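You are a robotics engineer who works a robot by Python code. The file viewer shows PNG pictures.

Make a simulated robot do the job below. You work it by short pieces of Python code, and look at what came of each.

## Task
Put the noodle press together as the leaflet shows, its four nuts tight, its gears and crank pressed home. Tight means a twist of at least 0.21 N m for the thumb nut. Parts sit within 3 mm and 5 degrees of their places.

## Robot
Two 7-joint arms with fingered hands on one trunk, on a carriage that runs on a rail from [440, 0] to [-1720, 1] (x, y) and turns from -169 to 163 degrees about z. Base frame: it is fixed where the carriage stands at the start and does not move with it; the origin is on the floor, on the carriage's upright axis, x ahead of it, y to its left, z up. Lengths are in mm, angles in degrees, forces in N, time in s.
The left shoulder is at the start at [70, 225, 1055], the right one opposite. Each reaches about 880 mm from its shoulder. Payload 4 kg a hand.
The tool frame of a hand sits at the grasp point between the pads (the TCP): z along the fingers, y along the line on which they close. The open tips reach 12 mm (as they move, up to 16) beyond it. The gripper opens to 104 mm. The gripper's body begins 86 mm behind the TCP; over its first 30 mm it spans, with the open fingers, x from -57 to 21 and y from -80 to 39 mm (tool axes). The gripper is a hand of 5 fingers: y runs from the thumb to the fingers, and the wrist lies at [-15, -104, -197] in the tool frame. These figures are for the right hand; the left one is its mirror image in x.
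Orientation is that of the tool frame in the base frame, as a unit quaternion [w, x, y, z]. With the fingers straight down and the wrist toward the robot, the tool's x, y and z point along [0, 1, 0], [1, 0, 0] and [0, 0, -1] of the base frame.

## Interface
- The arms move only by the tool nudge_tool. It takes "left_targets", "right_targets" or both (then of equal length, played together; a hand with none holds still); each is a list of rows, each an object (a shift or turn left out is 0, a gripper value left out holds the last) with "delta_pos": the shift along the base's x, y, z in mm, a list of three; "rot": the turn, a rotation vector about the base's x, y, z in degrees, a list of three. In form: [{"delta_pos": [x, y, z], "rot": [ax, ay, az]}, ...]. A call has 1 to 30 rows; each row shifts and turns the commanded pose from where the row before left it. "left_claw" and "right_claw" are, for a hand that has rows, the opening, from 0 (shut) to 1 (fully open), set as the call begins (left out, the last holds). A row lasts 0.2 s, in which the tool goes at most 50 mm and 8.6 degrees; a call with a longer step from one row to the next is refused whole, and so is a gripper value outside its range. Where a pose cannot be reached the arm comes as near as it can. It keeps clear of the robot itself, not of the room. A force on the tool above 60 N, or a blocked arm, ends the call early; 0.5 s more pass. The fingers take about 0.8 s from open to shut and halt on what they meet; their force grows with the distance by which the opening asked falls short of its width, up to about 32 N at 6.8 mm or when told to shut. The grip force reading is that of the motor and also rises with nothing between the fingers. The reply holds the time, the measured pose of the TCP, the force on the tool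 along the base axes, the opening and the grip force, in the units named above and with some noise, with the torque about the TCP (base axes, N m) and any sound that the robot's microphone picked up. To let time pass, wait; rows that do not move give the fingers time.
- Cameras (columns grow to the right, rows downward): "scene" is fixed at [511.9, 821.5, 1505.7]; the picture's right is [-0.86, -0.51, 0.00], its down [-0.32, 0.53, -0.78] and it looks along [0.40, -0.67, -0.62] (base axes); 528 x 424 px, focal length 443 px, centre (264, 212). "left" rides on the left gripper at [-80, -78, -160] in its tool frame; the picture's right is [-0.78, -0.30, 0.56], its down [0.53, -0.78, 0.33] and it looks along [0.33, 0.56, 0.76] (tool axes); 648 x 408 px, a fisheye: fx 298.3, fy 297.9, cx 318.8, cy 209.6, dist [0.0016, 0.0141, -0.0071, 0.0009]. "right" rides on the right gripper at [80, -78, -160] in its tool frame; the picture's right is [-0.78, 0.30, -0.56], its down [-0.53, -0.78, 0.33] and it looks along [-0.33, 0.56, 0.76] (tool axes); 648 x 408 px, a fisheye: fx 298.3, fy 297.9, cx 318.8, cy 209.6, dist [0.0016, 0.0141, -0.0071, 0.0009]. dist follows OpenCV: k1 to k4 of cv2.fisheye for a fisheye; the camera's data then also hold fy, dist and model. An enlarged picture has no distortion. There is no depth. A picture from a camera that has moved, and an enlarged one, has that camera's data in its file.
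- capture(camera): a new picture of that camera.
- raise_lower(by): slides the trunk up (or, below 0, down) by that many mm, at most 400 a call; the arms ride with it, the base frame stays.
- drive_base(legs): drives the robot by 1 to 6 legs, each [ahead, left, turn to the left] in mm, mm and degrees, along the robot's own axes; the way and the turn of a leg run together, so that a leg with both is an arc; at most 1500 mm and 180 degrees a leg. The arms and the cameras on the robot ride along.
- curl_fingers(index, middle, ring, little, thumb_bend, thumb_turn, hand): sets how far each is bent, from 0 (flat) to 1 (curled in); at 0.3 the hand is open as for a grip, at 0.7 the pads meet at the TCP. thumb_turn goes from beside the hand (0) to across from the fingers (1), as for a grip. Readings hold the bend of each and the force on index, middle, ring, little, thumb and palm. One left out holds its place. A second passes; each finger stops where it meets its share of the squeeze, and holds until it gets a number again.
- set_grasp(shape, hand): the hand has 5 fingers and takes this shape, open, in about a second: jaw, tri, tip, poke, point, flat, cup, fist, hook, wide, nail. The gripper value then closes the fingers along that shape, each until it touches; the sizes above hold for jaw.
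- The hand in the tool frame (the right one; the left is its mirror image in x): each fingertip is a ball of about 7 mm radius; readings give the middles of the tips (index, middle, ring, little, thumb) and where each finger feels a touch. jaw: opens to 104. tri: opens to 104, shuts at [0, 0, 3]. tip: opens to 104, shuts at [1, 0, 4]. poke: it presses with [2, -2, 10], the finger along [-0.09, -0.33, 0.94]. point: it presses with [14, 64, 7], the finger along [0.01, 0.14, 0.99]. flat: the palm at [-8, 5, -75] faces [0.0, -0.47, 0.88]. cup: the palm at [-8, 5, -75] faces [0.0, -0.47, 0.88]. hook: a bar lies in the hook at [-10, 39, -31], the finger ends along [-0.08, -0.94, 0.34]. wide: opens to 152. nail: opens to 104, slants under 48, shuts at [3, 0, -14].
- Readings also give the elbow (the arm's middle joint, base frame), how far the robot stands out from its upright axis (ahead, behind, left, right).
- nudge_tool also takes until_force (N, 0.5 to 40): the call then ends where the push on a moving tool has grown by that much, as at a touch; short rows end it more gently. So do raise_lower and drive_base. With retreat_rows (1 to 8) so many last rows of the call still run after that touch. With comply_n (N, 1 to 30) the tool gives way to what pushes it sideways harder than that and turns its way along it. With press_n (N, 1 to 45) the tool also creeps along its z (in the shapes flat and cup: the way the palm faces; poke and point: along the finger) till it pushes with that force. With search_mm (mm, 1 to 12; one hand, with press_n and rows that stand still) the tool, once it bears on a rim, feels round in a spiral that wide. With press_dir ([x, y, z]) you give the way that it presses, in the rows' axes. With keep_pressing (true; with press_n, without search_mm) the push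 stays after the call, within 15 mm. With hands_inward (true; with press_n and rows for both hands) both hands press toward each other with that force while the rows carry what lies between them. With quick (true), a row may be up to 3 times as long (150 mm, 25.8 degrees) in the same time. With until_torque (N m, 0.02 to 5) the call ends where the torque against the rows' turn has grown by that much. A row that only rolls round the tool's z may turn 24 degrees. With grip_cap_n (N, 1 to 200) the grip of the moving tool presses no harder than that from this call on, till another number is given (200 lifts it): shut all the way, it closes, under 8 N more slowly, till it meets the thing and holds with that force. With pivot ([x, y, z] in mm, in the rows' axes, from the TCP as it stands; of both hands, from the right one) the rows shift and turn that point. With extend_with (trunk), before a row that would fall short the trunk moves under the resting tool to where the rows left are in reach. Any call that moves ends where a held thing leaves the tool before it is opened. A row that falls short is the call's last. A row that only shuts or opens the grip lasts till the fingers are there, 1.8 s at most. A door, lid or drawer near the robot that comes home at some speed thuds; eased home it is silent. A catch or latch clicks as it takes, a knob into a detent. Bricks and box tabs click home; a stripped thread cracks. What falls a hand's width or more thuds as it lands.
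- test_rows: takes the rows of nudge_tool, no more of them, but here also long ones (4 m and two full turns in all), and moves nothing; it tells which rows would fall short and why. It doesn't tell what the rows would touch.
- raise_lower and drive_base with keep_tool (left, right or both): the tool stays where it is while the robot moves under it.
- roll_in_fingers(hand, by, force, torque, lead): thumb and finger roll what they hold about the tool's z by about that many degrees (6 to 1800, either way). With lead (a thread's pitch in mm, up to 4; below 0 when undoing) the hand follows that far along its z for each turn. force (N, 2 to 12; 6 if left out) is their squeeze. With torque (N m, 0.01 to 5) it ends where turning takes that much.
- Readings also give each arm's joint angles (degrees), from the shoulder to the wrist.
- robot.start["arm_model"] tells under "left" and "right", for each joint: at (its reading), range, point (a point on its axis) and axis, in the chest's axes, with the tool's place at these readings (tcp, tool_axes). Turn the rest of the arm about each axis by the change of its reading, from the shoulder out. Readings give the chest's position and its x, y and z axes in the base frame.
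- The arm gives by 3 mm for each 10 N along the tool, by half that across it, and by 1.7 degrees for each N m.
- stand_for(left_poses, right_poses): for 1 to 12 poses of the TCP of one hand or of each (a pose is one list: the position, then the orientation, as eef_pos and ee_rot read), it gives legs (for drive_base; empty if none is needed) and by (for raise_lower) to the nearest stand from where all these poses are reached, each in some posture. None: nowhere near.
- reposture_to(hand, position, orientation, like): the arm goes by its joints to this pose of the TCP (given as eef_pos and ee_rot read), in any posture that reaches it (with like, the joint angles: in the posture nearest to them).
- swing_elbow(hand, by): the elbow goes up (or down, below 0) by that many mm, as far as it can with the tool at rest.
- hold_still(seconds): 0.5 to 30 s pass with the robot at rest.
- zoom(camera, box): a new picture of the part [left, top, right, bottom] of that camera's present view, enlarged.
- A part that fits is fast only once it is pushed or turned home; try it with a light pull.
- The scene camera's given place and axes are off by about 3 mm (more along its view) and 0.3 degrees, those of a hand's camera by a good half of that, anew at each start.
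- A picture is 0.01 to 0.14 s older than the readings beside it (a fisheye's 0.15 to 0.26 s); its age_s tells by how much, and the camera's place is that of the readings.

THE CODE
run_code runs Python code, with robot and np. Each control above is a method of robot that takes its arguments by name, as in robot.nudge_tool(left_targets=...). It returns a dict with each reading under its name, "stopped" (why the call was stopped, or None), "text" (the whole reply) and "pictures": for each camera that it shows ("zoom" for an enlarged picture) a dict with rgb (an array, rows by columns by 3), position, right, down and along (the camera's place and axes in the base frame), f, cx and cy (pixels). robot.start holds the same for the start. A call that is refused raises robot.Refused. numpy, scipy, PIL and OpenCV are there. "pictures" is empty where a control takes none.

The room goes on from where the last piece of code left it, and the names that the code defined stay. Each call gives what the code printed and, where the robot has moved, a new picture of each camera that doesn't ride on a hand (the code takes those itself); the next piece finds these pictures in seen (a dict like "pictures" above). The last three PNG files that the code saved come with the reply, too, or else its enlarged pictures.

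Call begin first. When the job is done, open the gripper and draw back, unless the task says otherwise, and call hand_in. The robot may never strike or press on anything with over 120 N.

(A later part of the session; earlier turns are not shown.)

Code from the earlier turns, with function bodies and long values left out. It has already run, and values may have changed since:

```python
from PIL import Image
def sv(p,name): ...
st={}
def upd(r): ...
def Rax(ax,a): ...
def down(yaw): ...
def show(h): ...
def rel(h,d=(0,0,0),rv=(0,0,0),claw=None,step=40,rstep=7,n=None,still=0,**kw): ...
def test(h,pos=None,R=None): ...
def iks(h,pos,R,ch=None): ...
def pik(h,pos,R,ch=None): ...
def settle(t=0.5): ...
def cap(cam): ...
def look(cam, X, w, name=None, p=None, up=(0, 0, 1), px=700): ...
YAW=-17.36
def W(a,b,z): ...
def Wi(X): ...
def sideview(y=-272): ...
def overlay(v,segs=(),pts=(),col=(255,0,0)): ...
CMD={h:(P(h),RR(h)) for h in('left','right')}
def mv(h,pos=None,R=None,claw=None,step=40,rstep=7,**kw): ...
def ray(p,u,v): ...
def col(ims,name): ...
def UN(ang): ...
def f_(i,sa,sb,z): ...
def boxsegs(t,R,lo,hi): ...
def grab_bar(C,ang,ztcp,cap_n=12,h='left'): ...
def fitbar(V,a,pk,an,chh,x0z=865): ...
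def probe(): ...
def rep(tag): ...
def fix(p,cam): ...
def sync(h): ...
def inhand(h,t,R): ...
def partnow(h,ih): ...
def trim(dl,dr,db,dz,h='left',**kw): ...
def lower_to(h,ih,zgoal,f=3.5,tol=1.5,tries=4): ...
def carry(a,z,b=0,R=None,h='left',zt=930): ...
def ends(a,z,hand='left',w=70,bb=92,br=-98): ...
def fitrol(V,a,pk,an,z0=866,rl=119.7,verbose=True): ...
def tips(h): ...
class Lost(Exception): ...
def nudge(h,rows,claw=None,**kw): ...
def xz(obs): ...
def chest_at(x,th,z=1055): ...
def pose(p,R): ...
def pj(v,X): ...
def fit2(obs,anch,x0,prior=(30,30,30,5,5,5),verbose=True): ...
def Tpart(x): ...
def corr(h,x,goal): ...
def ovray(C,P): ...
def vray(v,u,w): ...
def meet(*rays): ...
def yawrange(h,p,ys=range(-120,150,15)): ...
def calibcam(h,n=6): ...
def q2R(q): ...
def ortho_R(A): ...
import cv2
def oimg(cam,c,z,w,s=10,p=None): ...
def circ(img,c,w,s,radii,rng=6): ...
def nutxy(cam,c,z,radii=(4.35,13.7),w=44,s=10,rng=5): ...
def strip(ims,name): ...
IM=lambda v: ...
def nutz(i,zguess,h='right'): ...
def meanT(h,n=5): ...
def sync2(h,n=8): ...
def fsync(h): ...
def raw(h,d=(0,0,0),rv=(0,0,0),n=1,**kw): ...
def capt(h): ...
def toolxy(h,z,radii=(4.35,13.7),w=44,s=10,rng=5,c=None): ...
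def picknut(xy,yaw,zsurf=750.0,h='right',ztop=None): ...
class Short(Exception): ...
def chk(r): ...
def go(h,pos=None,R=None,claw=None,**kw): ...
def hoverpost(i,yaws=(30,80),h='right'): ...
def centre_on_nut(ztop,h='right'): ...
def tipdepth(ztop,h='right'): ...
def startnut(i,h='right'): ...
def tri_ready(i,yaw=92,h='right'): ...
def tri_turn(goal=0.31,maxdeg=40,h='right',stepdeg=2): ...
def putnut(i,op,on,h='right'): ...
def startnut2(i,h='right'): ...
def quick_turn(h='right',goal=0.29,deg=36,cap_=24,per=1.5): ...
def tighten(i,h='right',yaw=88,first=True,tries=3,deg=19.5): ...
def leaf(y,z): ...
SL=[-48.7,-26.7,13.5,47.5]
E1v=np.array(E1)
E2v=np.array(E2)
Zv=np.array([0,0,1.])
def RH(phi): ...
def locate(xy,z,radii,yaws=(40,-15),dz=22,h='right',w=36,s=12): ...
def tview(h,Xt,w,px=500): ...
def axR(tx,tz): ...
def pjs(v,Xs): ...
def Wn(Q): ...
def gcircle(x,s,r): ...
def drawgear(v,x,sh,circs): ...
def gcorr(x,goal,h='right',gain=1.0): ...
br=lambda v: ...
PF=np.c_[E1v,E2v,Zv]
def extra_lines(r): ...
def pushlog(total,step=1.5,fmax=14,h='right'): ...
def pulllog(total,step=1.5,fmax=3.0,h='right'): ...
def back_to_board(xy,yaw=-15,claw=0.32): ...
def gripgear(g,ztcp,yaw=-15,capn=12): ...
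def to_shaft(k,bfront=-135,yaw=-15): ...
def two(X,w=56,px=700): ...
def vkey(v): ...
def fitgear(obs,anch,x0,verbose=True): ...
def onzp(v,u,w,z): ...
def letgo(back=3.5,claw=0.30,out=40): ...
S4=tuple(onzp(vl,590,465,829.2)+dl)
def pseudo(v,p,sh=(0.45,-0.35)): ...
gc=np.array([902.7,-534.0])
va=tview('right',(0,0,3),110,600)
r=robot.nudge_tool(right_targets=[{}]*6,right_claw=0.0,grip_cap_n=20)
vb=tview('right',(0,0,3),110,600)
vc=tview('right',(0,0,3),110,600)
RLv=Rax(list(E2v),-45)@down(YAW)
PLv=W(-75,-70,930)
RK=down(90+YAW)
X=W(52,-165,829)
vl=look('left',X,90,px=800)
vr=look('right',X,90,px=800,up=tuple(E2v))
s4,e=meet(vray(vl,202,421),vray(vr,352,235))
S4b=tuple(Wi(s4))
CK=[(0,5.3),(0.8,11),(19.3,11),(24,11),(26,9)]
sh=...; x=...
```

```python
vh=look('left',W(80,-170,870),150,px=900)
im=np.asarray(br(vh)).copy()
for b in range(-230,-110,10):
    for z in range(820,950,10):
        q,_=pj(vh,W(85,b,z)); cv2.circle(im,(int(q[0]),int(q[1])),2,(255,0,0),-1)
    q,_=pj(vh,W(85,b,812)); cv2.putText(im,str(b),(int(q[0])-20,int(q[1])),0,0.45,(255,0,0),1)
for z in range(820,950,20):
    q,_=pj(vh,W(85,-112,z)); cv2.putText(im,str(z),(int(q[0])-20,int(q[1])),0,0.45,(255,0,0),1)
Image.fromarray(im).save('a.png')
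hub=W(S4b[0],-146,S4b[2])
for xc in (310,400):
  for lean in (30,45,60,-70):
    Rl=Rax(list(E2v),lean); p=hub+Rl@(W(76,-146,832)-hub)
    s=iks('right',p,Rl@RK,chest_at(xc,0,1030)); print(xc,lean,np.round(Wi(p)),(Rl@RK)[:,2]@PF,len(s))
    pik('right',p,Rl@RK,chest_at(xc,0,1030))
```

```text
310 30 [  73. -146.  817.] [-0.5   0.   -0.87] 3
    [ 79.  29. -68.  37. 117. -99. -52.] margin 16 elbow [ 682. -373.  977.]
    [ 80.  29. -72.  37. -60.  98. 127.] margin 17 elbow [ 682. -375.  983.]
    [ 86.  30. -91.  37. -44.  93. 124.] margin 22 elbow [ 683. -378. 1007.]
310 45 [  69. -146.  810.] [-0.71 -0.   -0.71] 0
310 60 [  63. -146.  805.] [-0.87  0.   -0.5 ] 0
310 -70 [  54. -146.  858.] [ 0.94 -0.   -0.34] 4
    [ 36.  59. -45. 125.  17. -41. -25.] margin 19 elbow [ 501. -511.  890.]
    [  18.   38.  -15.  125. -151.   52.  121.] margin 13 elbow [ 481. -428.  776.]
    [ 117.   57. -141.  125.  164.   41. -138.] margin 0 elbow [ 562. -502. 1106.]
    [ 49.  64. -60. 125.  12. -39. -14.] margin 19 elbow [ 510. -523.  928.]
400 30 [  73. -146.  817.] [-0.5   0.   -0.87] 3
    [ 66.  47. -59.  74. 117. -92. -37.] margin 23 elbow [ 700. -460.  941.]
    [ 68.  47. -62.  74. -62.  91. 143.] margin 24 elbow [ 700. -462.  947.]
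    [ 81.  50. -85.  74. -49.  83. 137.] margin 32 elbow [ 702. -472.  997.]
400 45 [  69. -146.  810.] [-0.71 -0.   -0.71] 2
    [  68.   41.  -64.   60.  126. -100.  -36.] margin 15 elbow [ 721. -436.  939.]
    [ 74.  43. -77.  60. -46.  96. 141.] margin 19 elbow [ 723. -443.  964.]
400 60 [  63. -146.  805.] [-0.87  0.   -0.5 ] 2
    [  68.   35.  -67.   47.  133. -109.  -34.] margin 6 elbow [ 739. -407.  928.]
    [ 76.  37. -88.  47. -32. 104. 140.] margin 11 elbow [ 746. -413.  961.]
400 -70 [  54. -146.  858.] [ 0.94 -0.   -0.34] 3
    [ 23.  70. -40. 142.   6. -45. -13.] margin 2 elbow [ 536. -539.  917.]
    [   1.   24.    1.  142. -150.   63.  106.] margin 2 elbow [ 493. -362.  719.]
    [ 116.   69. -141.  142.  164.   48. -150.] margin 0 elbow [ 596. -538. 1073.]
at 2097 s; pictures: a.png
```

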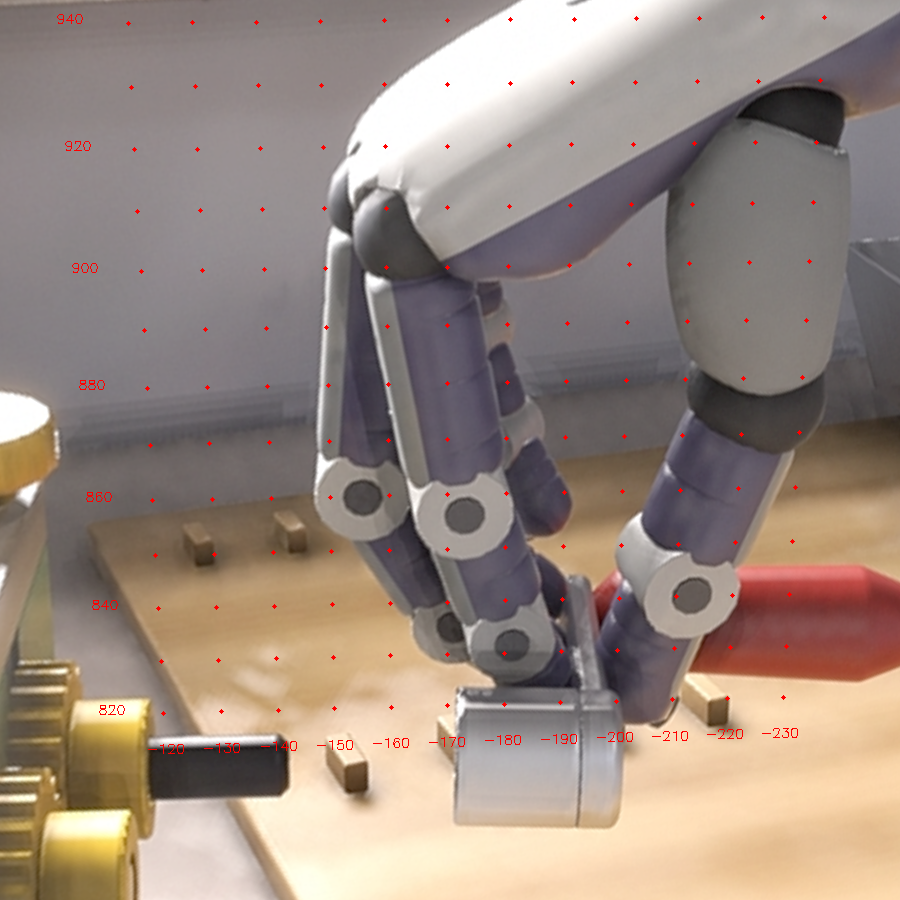

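```python
p_,R_=gcorr(x,(S4b[0],-165,S4b[2]))
hub=W(S4b[0],-165,S4b[2]); Rl=Rax(list(E2v),33)
p1=hub+Rl@(p_-hub); R1=Rl@R_
test('right',p1,R1); test('right',p1+E2v*45,R1)
go('right',p1,R1,step=4,rstep=3); show('right'); print(st['right_joint angles'],st['right_fingertips'])
go('right',p1+E2v*15,R1,step=3)
X=W(48,-153,829)
vl=look('left',X,70,px=750); vr=look('right',X,70,px=750,up=tuple(E2v))
strip([br(vl),br(vr)],'a.png')
```

```text
every row is in reach
right fingertips at the last pose, as now bent (base frame): [[909.0, -259.0, 814.0], [922.0, -262.0, 806.0], [938.0, -266.0, 800.0], [956.0, -274.0, 801.0], [909.0, -274.0, 811.0]]
every row is in reach
right fingertips at the last pose, as now bent (base frame): [[922.0, -216.0, 814.0], [935.0, -219.0, 806.0], [951.0, -223.0, 800.0], [969.0, -231.0, 801.0], [922.0, -231.0, 811.0]]
right t 2100.2 pos [ 913.3 -267.5  815.3] y [0.24 0.97 0.02] z [-0.53  0.15 -0.84] F [0.3, 0.3, -0.7] T [0.02, -0.01, 0.01] gap 0.1 grip 20.3 ff [14.2, 2.9, 1.9, 0.0, 18.9, 0.1] stop None
[77.9, 24.8, -53.0, 22.8, 102.6, -111.3, -61.1] [[4.1, 5.4, 4.3], [-11.2, 5.6, 4.6], [-28.2, 5.1, 0.2], [-44.0, 1.9, -12.3], [-0.3, -9.3, 4.4]]
at 2102 s; pictures: scene, a.png
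```

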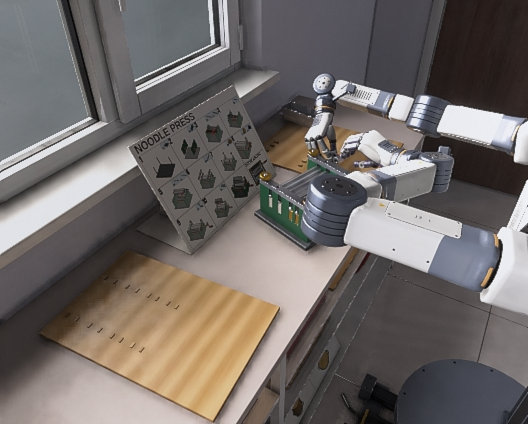

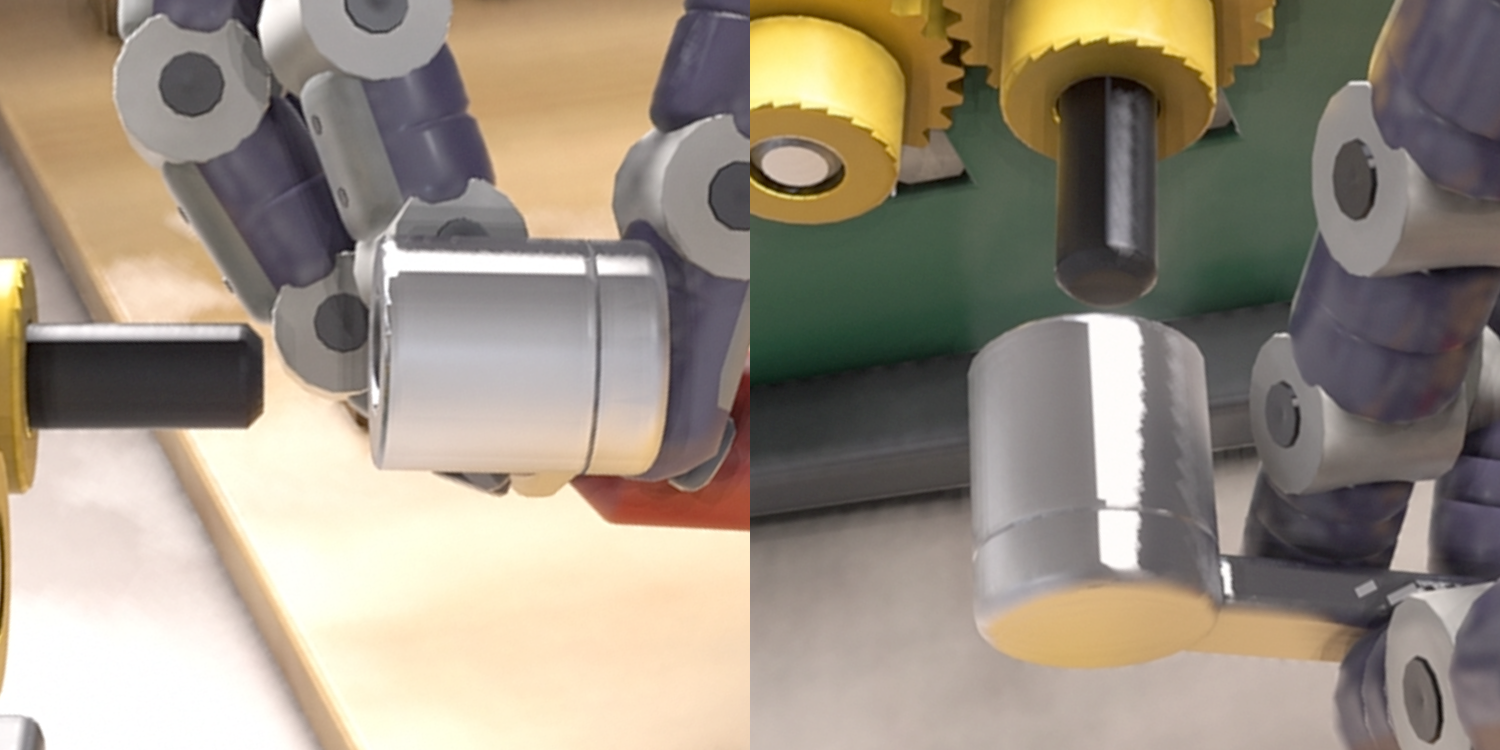

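```python
x,sh=fitgear([(vl,378,353,0.2,0),(vl,385,237,0.8,11),(vl,379,469,0.8,11),(vl,598,355,19.3,11),(vl,585,240,19,11),(vl,580,473,19,11),
              (vr,340,314,0.8,11),(vr,218,378,0.8,11),(vr,455,375,0.8,11),(vr,340,507,19.3,11),(vr,225,610,24,11),(vr,468,600,24,11),(vr,347,628,26,0)],
             [(vl,263,376,S4b),(vr,356,286,S4b)],(SL[3],-152,829,0,0))
p_,R_=gcorr(x,(S4b[0],-147.5,S4b[2])); print(Wi(p_)-Wi(CMD['right'][0]))
go('right',p_,R_,step=2,rstep=2); show('right'); print(st['right_joint angles'])
vl=look('left',X,70,px=750); vr=look('right',X,70,px=750,up=tuple(E2v))
strip([br(vl),br(vr)],'a.png')
```

```text
gear [  45.26 -153.62  832.35   -1.7     3.04] sd [0.29 0.22 0.32 0.5  0.73] shifts [-0.6 -0.4  0.1 -0.2]
res [-0.1 -0.  -0.1  0.  -0.  -0.   0.1  0.1  0.   0.   0.   0.5  0.5  0.   0.2  0.1 -0.  -0.  -0. ]
[ 0.34  4.42 -1.87]
right t 2103.0 pos [ 919.6 -247.5  813.8] y [ 0.27  0.96 -0.04] z [-0.54  0.12 -0.84] F [0.5, -0.2, -1.0] T [0.02, -0.02, 0.02] gap 0.1 grip 20.6 ff [14.3, 3.6, 2.6, 0.0, 20.4, 0.0] stop None
[78.0, 23.4, -53.4, 24.5, 101.0, -109.0, -56.7]
at 2103 s; pictures: scene, a.png
```

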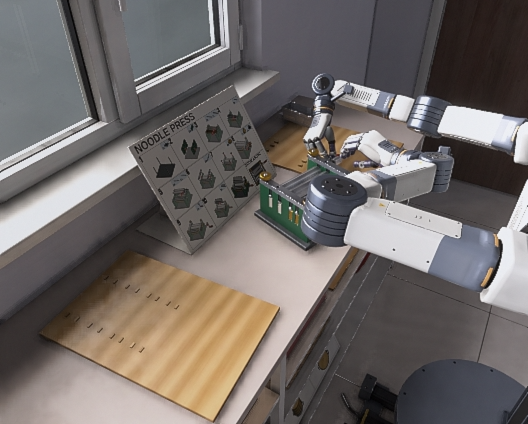

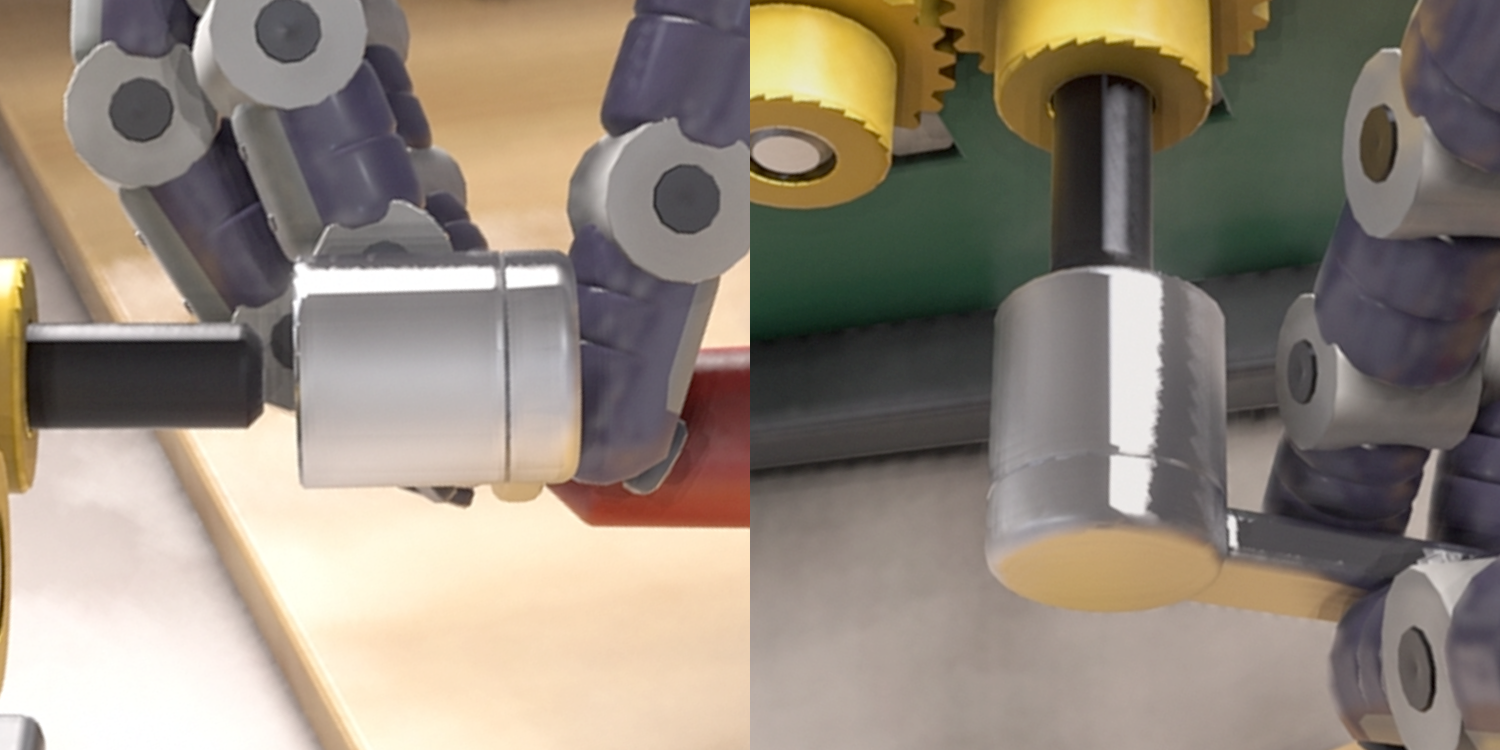

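```python
raw('right',-0.5*E1v-0.25*Zv,n=2)
b0=Wi(CMD['right'][0])[1]
r=rel('right',E2v*12,step=1.0,until_force=3); show('right'); print(Wi(CMD['right'][0])[1]-b0,extra_lines(r))
if not r['stopped']: s=pushlog(18,1.5,7)
X=W(55,-130,829)
vl=look('left',X,90,px=750); vr=look('right',X,90,px=750,up=tuple(E2v))
strip([br(vl),br(vr)],'a.png')
```

```text
right t 2106.2 pos [ 923.4 -235.9  813.7] y [ 0.27  0.96 -0.03] z [-0.54  0.12 -0.84] F [-0.7, 0.0, -0.9] T [0.03, -0.01, 0.03] gap 0.1 grip 20.6 ff [14.4, 3.2, 2.6, 0.1, 20.2, 0.0] stop None
12.05553688400056 []
1.5 F [ 0.  -0.2 -0.7] b -153.5 [14.4, 3.1, 2.6, 0.1, 20.1, 0.0] []
3.0 F [-0.1 -0.  -0.4] b -152.2 [14.3, 3.2, 2.6, 0.1, 20.3, 0.0] []
4.5 F [-0.2  0.1 -0.6] b -152.0 [14.4, 3.1, 2.5, 0.1, 20.1, 0.0] []
6.0 F [ 0.   0.3 -0.3] b -148.8 [13.2, 3.1, 2.6, 0.0, 18.9, 0.1] []
7.5 F [-0.1  0.  -0.4] b -146.7 [13.5, 3.2, 2.5, 0.0, 19.0, 0.0] []
9.0 F [-0.1 -0.4 -0.6] b -146.7 [13.3, 2.5, 2.6, 0.0, 18.5, 0.0] []
10.5 F [-0.8  0.3  0.2] b -143.3 [11.9, 4.5, 2.9, 0.0, 18.4, 0.1] ['heard: snap']
12.0 F [ 0.1 -3.1  0.4] b -143.1 [11.7, 3.5, 2.1, 0.0, 20.1, 0.0] []
13.5 F [-1.2 -4.7  0.5] b -142.8 [11.4, 3.1, 2.0, 0.1, 21.0, 0.0] []
15.0 F [-1.5 -6.8  1.1] b -142.6 [11.0, 2.6, 1.7, 0.0, 22.2, 0.0] []
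16.5 F [-0.7 -7.5  1.6] b -142.9 [9.2, 2.9, 0.5, 0.0, 19.7, 0.0] ['heard: pop']
at 2119 s; pictures: scene, a.png
```

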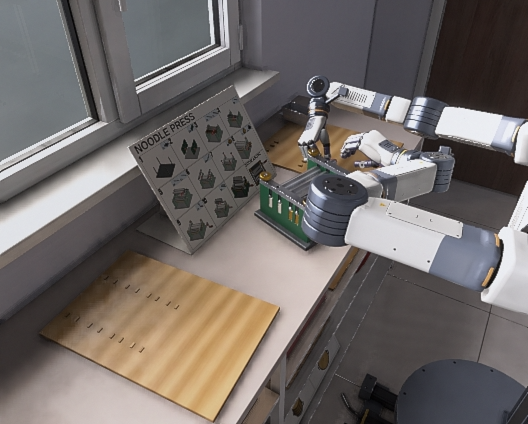

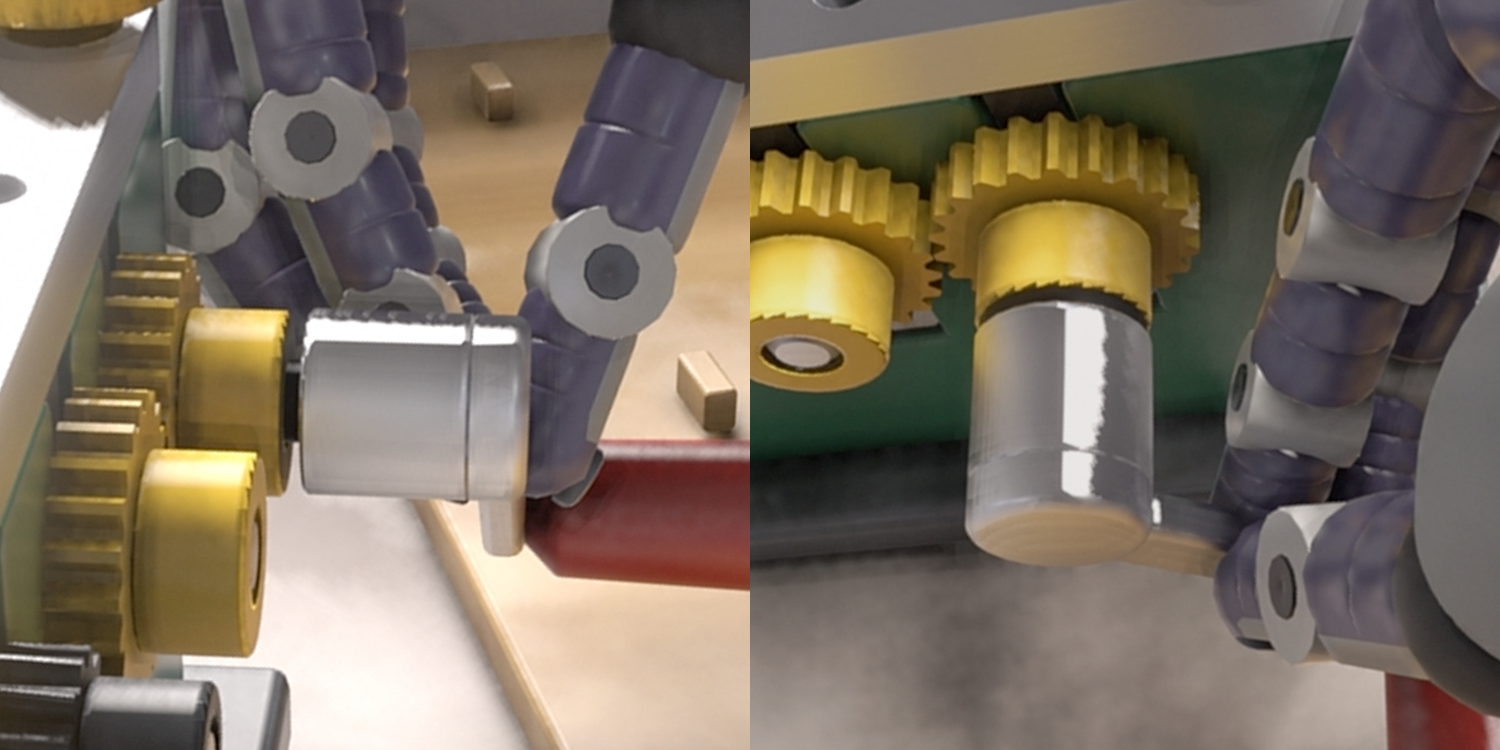

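```python
def steplog(n,step,h='right',fstop=None):
    for i in range(n):
        r=robot.nudge_tool(**{h+'_targets':[{"delta_pos":[float(v) for v in E2v*step/2]}]*2+[{}]*3}); upd(r)
        CMD[h]=(CMD[h][0]+E2v*step,CMD[h][1])
        F=np.array(st[h+'_mean force'])@PF; T=np.array(st[h+'_torque'])@PF
        print(round((i+1)*step,1),'F',F.round(1),'T',T.round(2),'b',Wi(st[h+'_eef_pos'])[1].round(1),extra_lines(r))
        if fstop and fstop(F,r): return i+1
    return n
steplog(5,-1.2)
X=W(45,-122,829)
vl=look('left',X,60,px=750); vr=look('right',X,60,px=750,up=tuple(E2v))
strip([br(vl),br(vr)],'a.png')
```

```text
-1.2 F [ 0.4 -5.5  0.3] T [-0.03  0.02  0.04] b -142.3 []
-2.4 F [-2.3 -5.3  0.5] T [ 0.01 -0.04  0.  ] b -142.7 []
-3.6 F [-2.3 -2.7  0.4] T [ 0.01 -0.01  0.03] b -143.0 []
-4.8 F [-0.9 -1.3  0.3] T [ 0.02 -0.03  0.03] b -143.3 []
-6.0 F [ 0.   0.8 -2.4] T [ 0.01 -0.08 -0.02] b -144.8 []
at 2125 s; pictures: scene, a.png
```

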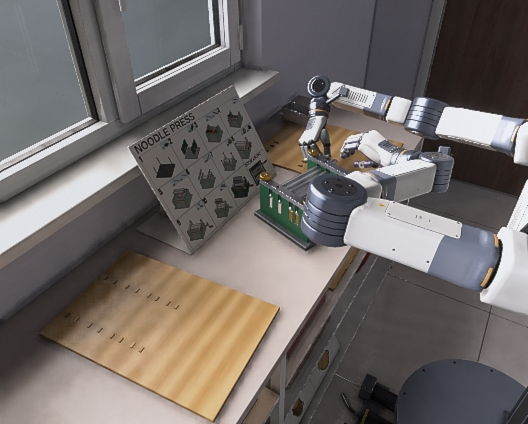

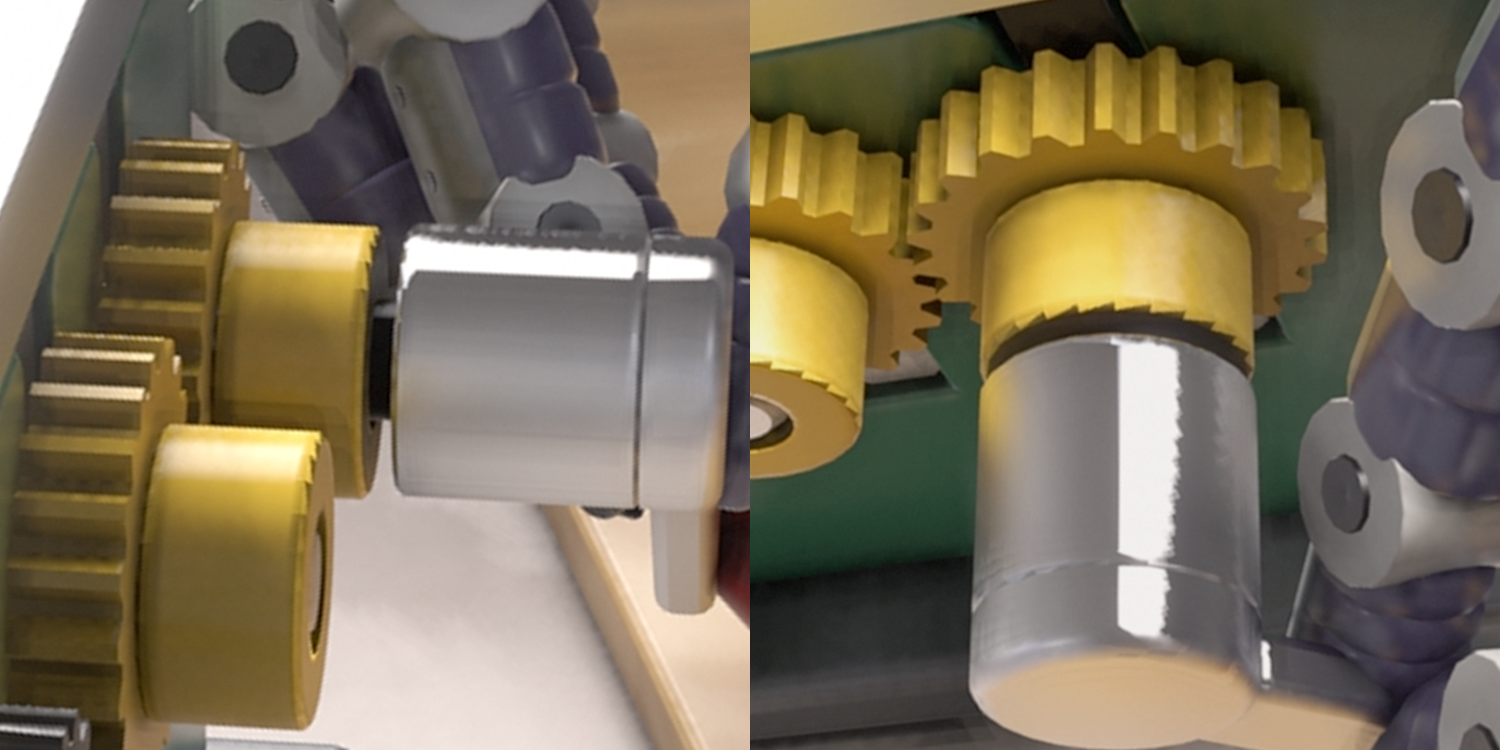

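```python
steplog(5,-1.0,fstop=lambda F,r:F[1]>3.0)
vl=look('left',X,60,px=750); vr=look('right',X,60,px=750,up=tuple(E2v))
strip([br(vl),br(vr)],'a.png')
```

```text
-1.0 F [-0.6  0.7 -1.3] T [ 0.03 -0.01  0.  ] b -145.0 []
-2.0 F [-0.2  1.  -2.3] T [ 0.05 -0.02  0.  ] b -146.7 []
-3.0 F [-0.8  2.7 -1.6] T [ 0.06 -0.    0.02] b -147.1 []
-4.0 F [-0.3  6.2 -2. ] T [ 0.09 -0.07  0.03] b -146.6 []
at 2129 s; pictures: scene, a.png
```

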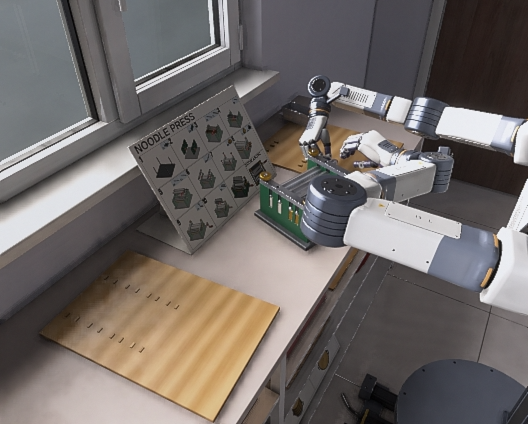

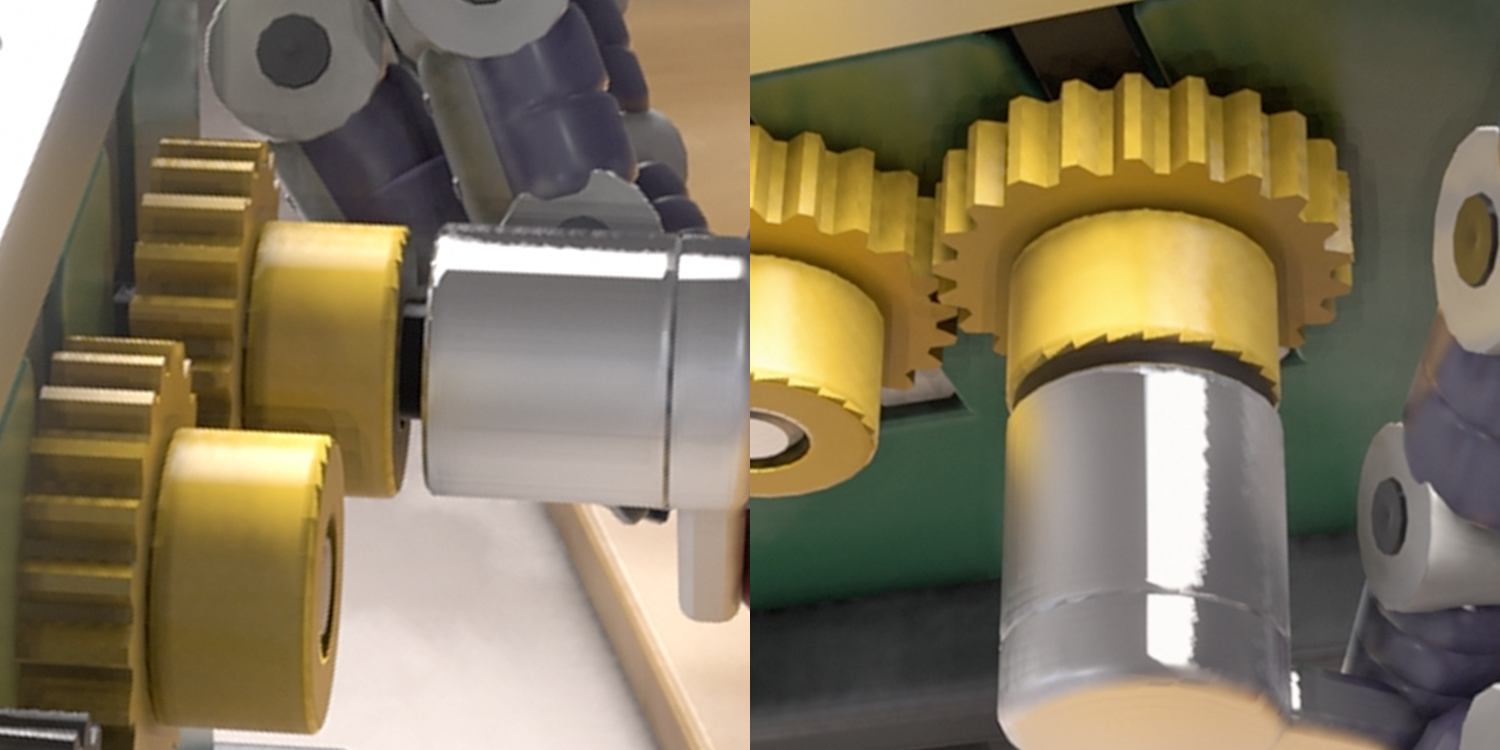

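```python
steplog(2,1.0)
r=robot.nudge_tool(right_targets=[{}]*6,right_claw=0.13); upd(r); show('right'); print(extra_lines(r))
va=look('left',W(55,-150,810),150,px=600)
zt=CMD['right'][1][:,2].copy()
r=raw('right',-zt*35-E2v*2,n=7,until_force=3); show('right'); print(extra_lines(r))
settle(1.5); sync('right')
vb=look('left',W(55,-150,810),150,px=600); vc=look('right',W(55,-150,810),150,px=600)
strip([IM(va),IM(vb),IM(vc)],'a.png')
```

```text
1.0 F [-0.5  4.3 -2.4] T [ 0.07 -0.05  0.03] b -146.4 []
2.0 F [-0.3  1.2 -1.5] T [0.09 0.01 0.05] b -146.3 []
right t 2133.3 pos [ 927.1 -228.8  812.7] y [ 0.27  0.96 -0.04] z [-0.53  0.12 -0.84] F [0.7, 0.1, 0.4] T [-0.05, 0.0, -0.01] gap 12.1 grip 0.0 ff [0.0, 0.2, 0.0, 0.1, 0.0, 0.1] stop None
[]
right t 2134.7 pos [ 935.1 -231.1  831.7] y [ 0.28  0.96 -0.04] z [-0.53  0.12 -0.84] F [-0.5, 0.0, 0.7] T [0.02, 0.0, 0.01] gap 12.6 grip 0.1 ff [0.0, 0.0, 0.0, 0.0, 0.0, 0.0] stop None
[]
at 2136 s; pictures: scene, a.png
```

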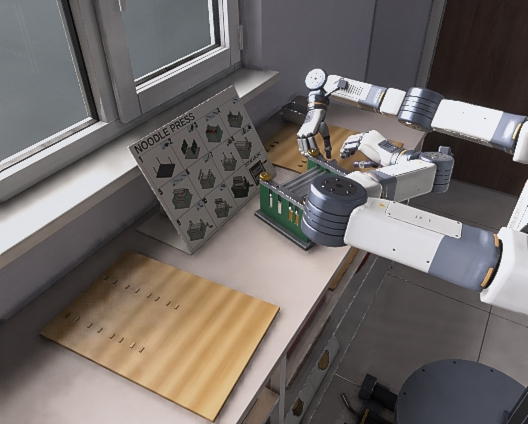

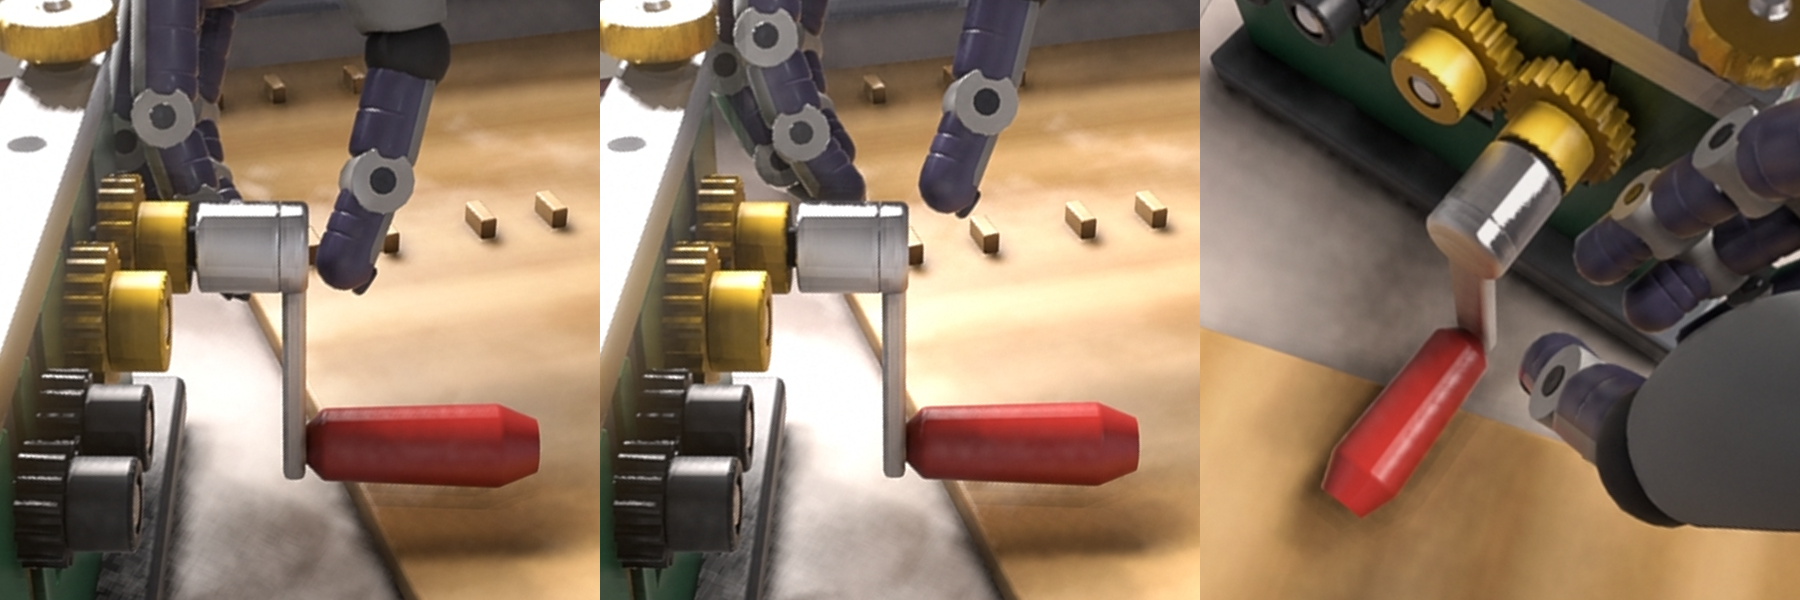

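```python
go('right',W(70,-215,900),RK,step=20,rstep=5)
RPk=Rax(list(E1v),25)@down(YAW); print(RPk[:,2]@PF)
go('right',W(46,-200,905),RPk,step=20,rstep=6)
r=robot.set_grasp(shape='tip',hand='right'); upd(r)
r=robot.nudge_tool(right_targets=[{}]*6,right_claw=0.03,grip_cap_n=6); upd(r); print(st['right_fingertips'])
tipc=np.mean([st['right_fingertips'][0],st['right_fingertips'][4]],0)
def at_tip(a,b,z): return W(a,b,z)-RPk@tipc
go('right',at_tip(S4b[0],-150,880),RPk,step=15)
go('right',at_tip(S4b[0],-123,858),RPk,step=6); show('right')
r=mv('right',at_tip(S4b[0],-122,846.5),RPk,step=1,until_force=1.5); rel('right',still=2); show('right'); print(Wi(CMD['right'][0]+RPk@tipc))
X=W(45,-122,835)
vl=look('left',X,60,px=750); vr=look('right',X,60,px=750)
strip([br(vl),br(vr)],'a.png')
```

```text
[ 0.    0.42 -0.91]
[[2.0, 7.9, 4.0], [-9.3, -3.9, -46.9], [-25.4, -6.7, -54.8], [-35.8, -8.3, -62.4], [0.3, -10.2, 3.8]]
right t 2150.3 pos [ 906.6 -200.1  862.7] y [ 0.95 -0.3   0.  ] z [ 0.13  0.4  -0.91] F [-0.1, -0.3, -0.2] T [0.01, 0.0, 0.01] gap 4.0 grip 0.1 ff [0.1, 0.1, 0.0, 0.0, 0.0, 0.0] stop None
right t 2153.9 pos [ 908.1 -201.8  850.7] y [ 0.95 -0.3   0.  ] z [ 0.13  0.4  -0.91] F [0.4, 0.4, -0.9] T [0.01, -0.01, 0.0] gap 4.0 grip 0.0 ff [0.0, 0.1, 0.1, 0.1, 0.0, 0.0] stop None
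[  46.17 -122.29  846.71]
at 2154 s; pictures: scene, a.png
```

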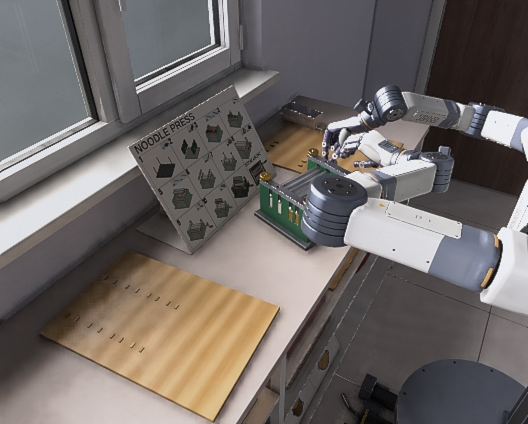

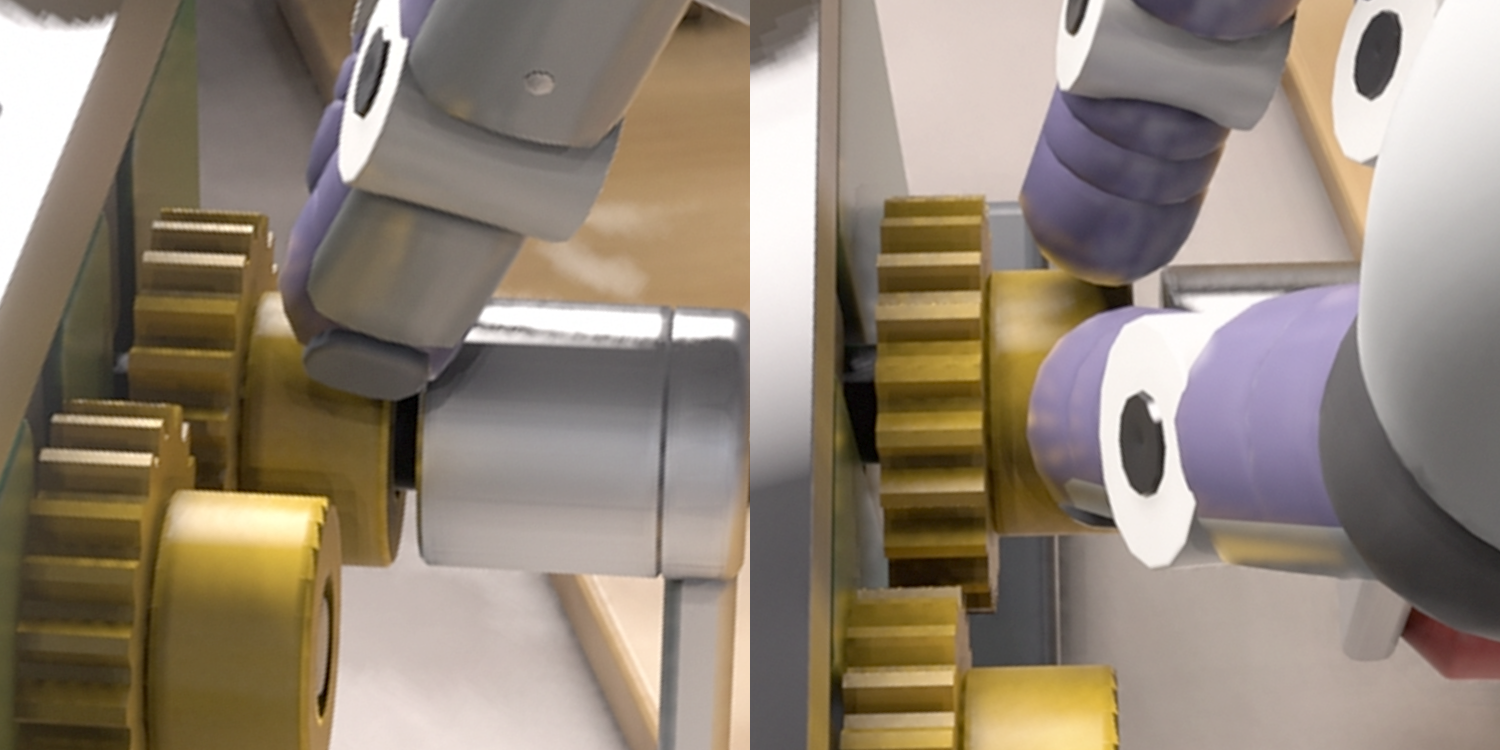

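```python
raw('right',(0,0,-1.2),n=2)
steplog(14,1.0,fstop=lambda F,r:(-F[1]>4.5) or ('heard' in r['text']))
vl=look('left',X,60,px=750); vr=look('right',X,60,px=750)
strip([br(vl),br(vr)],'a.png')
```

```text
1.0 F [-0.2  0.2  0.2] T [-0.02  0.    0.01] b -123.0 []
2.0 F [ 0.2 -0.   0. ] T [ 0.01 -0.05  0.01] b -123.3 []
3.0 F [ 0.2  0.5 -0. ] T [-0.01 -0.01  0.01] b -120.7 []
4.0 F [ 0.3 -0.1  0.2] T [-0.02  0.02 -0.01] b -120.0 []
5.0 F [ 0.3 -0.3  0.3] T [0.02 0.01 0.  ] b -118.3 []
6.0 F [ 0.5 -1.1  0.6] T [ 0.03  0.01 -0.01] b -119.4 ['heard: snap']
at 2161 s; pictures: scene, a.png
```

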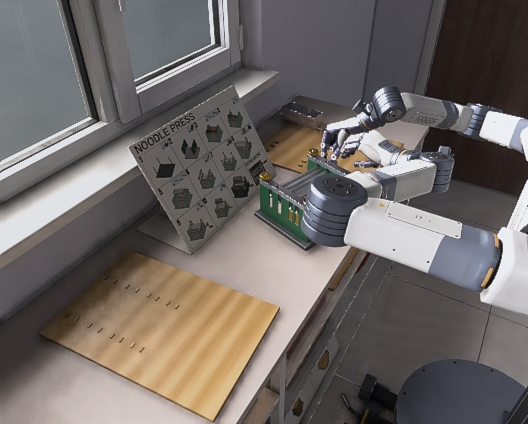

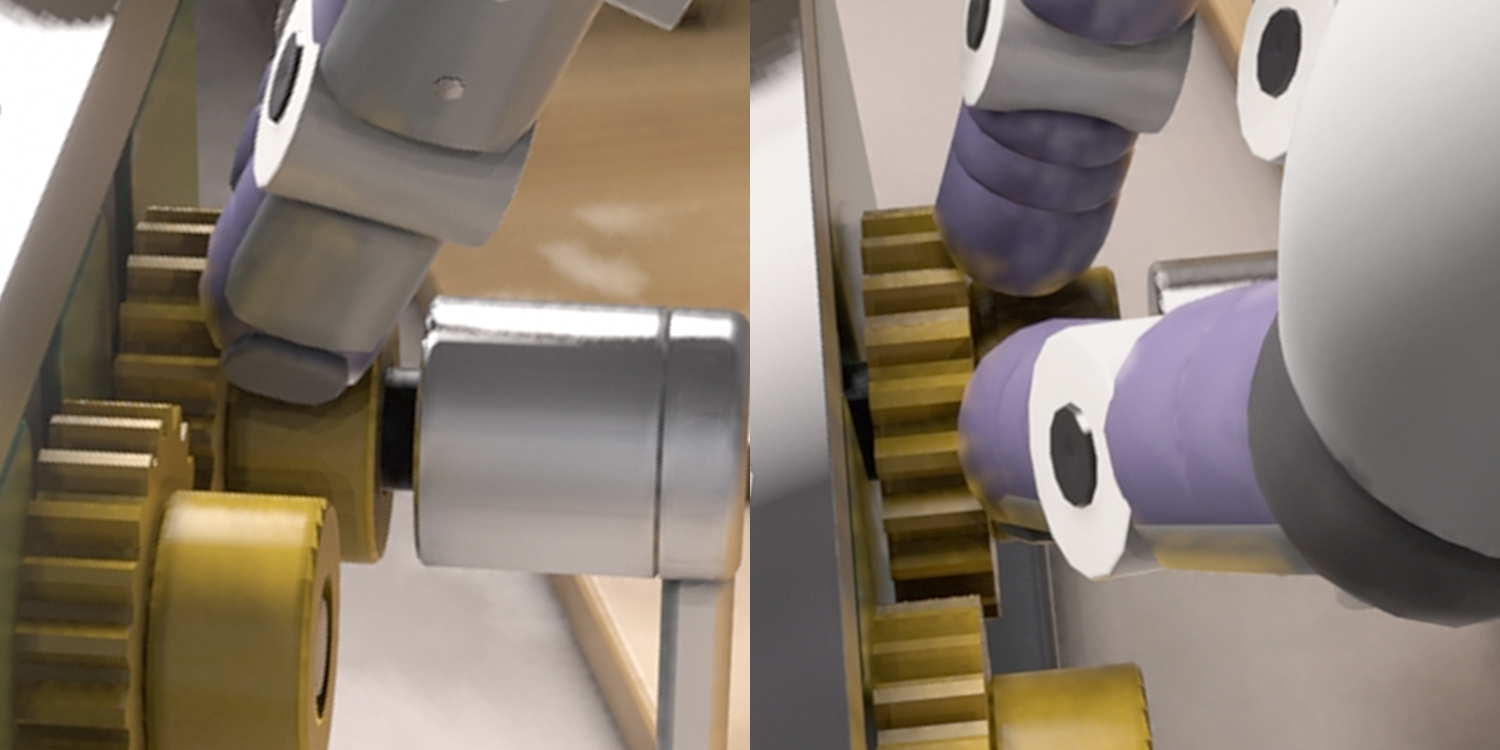

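```python
steplog(3,0.7,fstop=lambda F,r:(-F[1]>2.6) or ('heard' in r['text']))
raw('right',-E2v*4+Zv*2,n=2)
r=raw('right',-E2v*12+Zv*28,n=5); print(extra_lines(r))
go('right',W(70,-180,900),RPk); settle(0.5)
X=W(20,-125,829)
vl=look('left',W(45,-122,829),60,px=600); vr=look('right',X,150,px=900)
strip([br(vl),br(vr)],'a.png')
```

```text
0.7 F [ 0.6 -1.3  1.4] T [ 0.01 -0.03  0.  ] b -119.2 []
1.4 F [ 0.5 -2.4  1.8] T [ 0.01 -0.03 -0.01] b -117.3 []
2.1 F [ 0.4 -2.8  2.4] T [-0.02  0.03  0.02] b -116.9 []
[]
at 2168 s; pictures: scene, a.png
```

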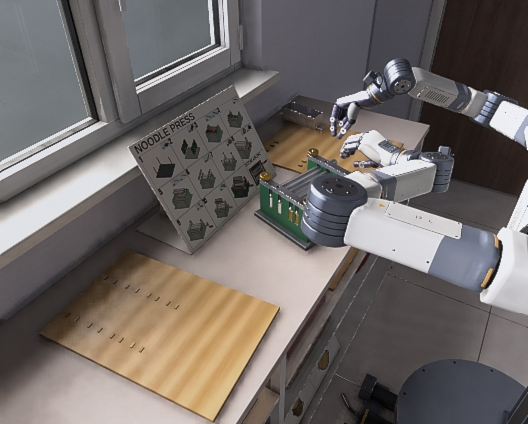

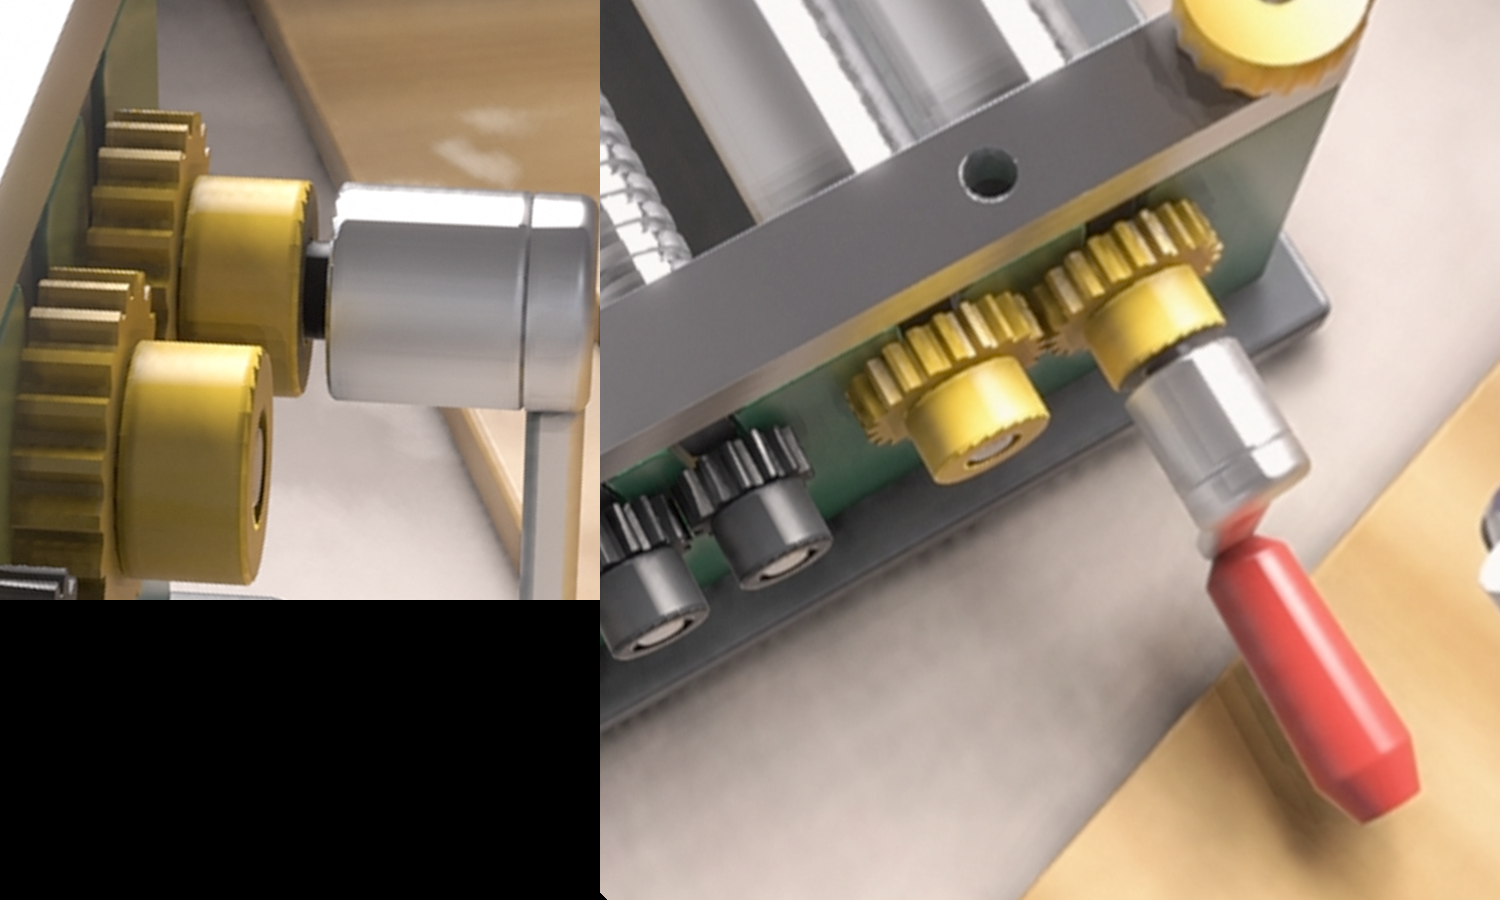

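```python
HEARD=[]
_upd1=upd
def upd(r):
    if isinstance(r,dict) and 'text' in r:
        for l in r['text'].split('\n'):
            if l.startswith('heard'): HEARD.append((r.get('t'),l)); print('  !!',r.get('t'),l)
    return _upd1(r)
go('right',W(60,-260,900),RK); settle(0.5)
X=W(46,-180,795)
vl=look('left',X,130,px=750); vr=look('right',X,130,px=750)
strip([br(vl),br(vr)],'a.png')
```

```text
at 2172 s; pictures: scene, a.png
```

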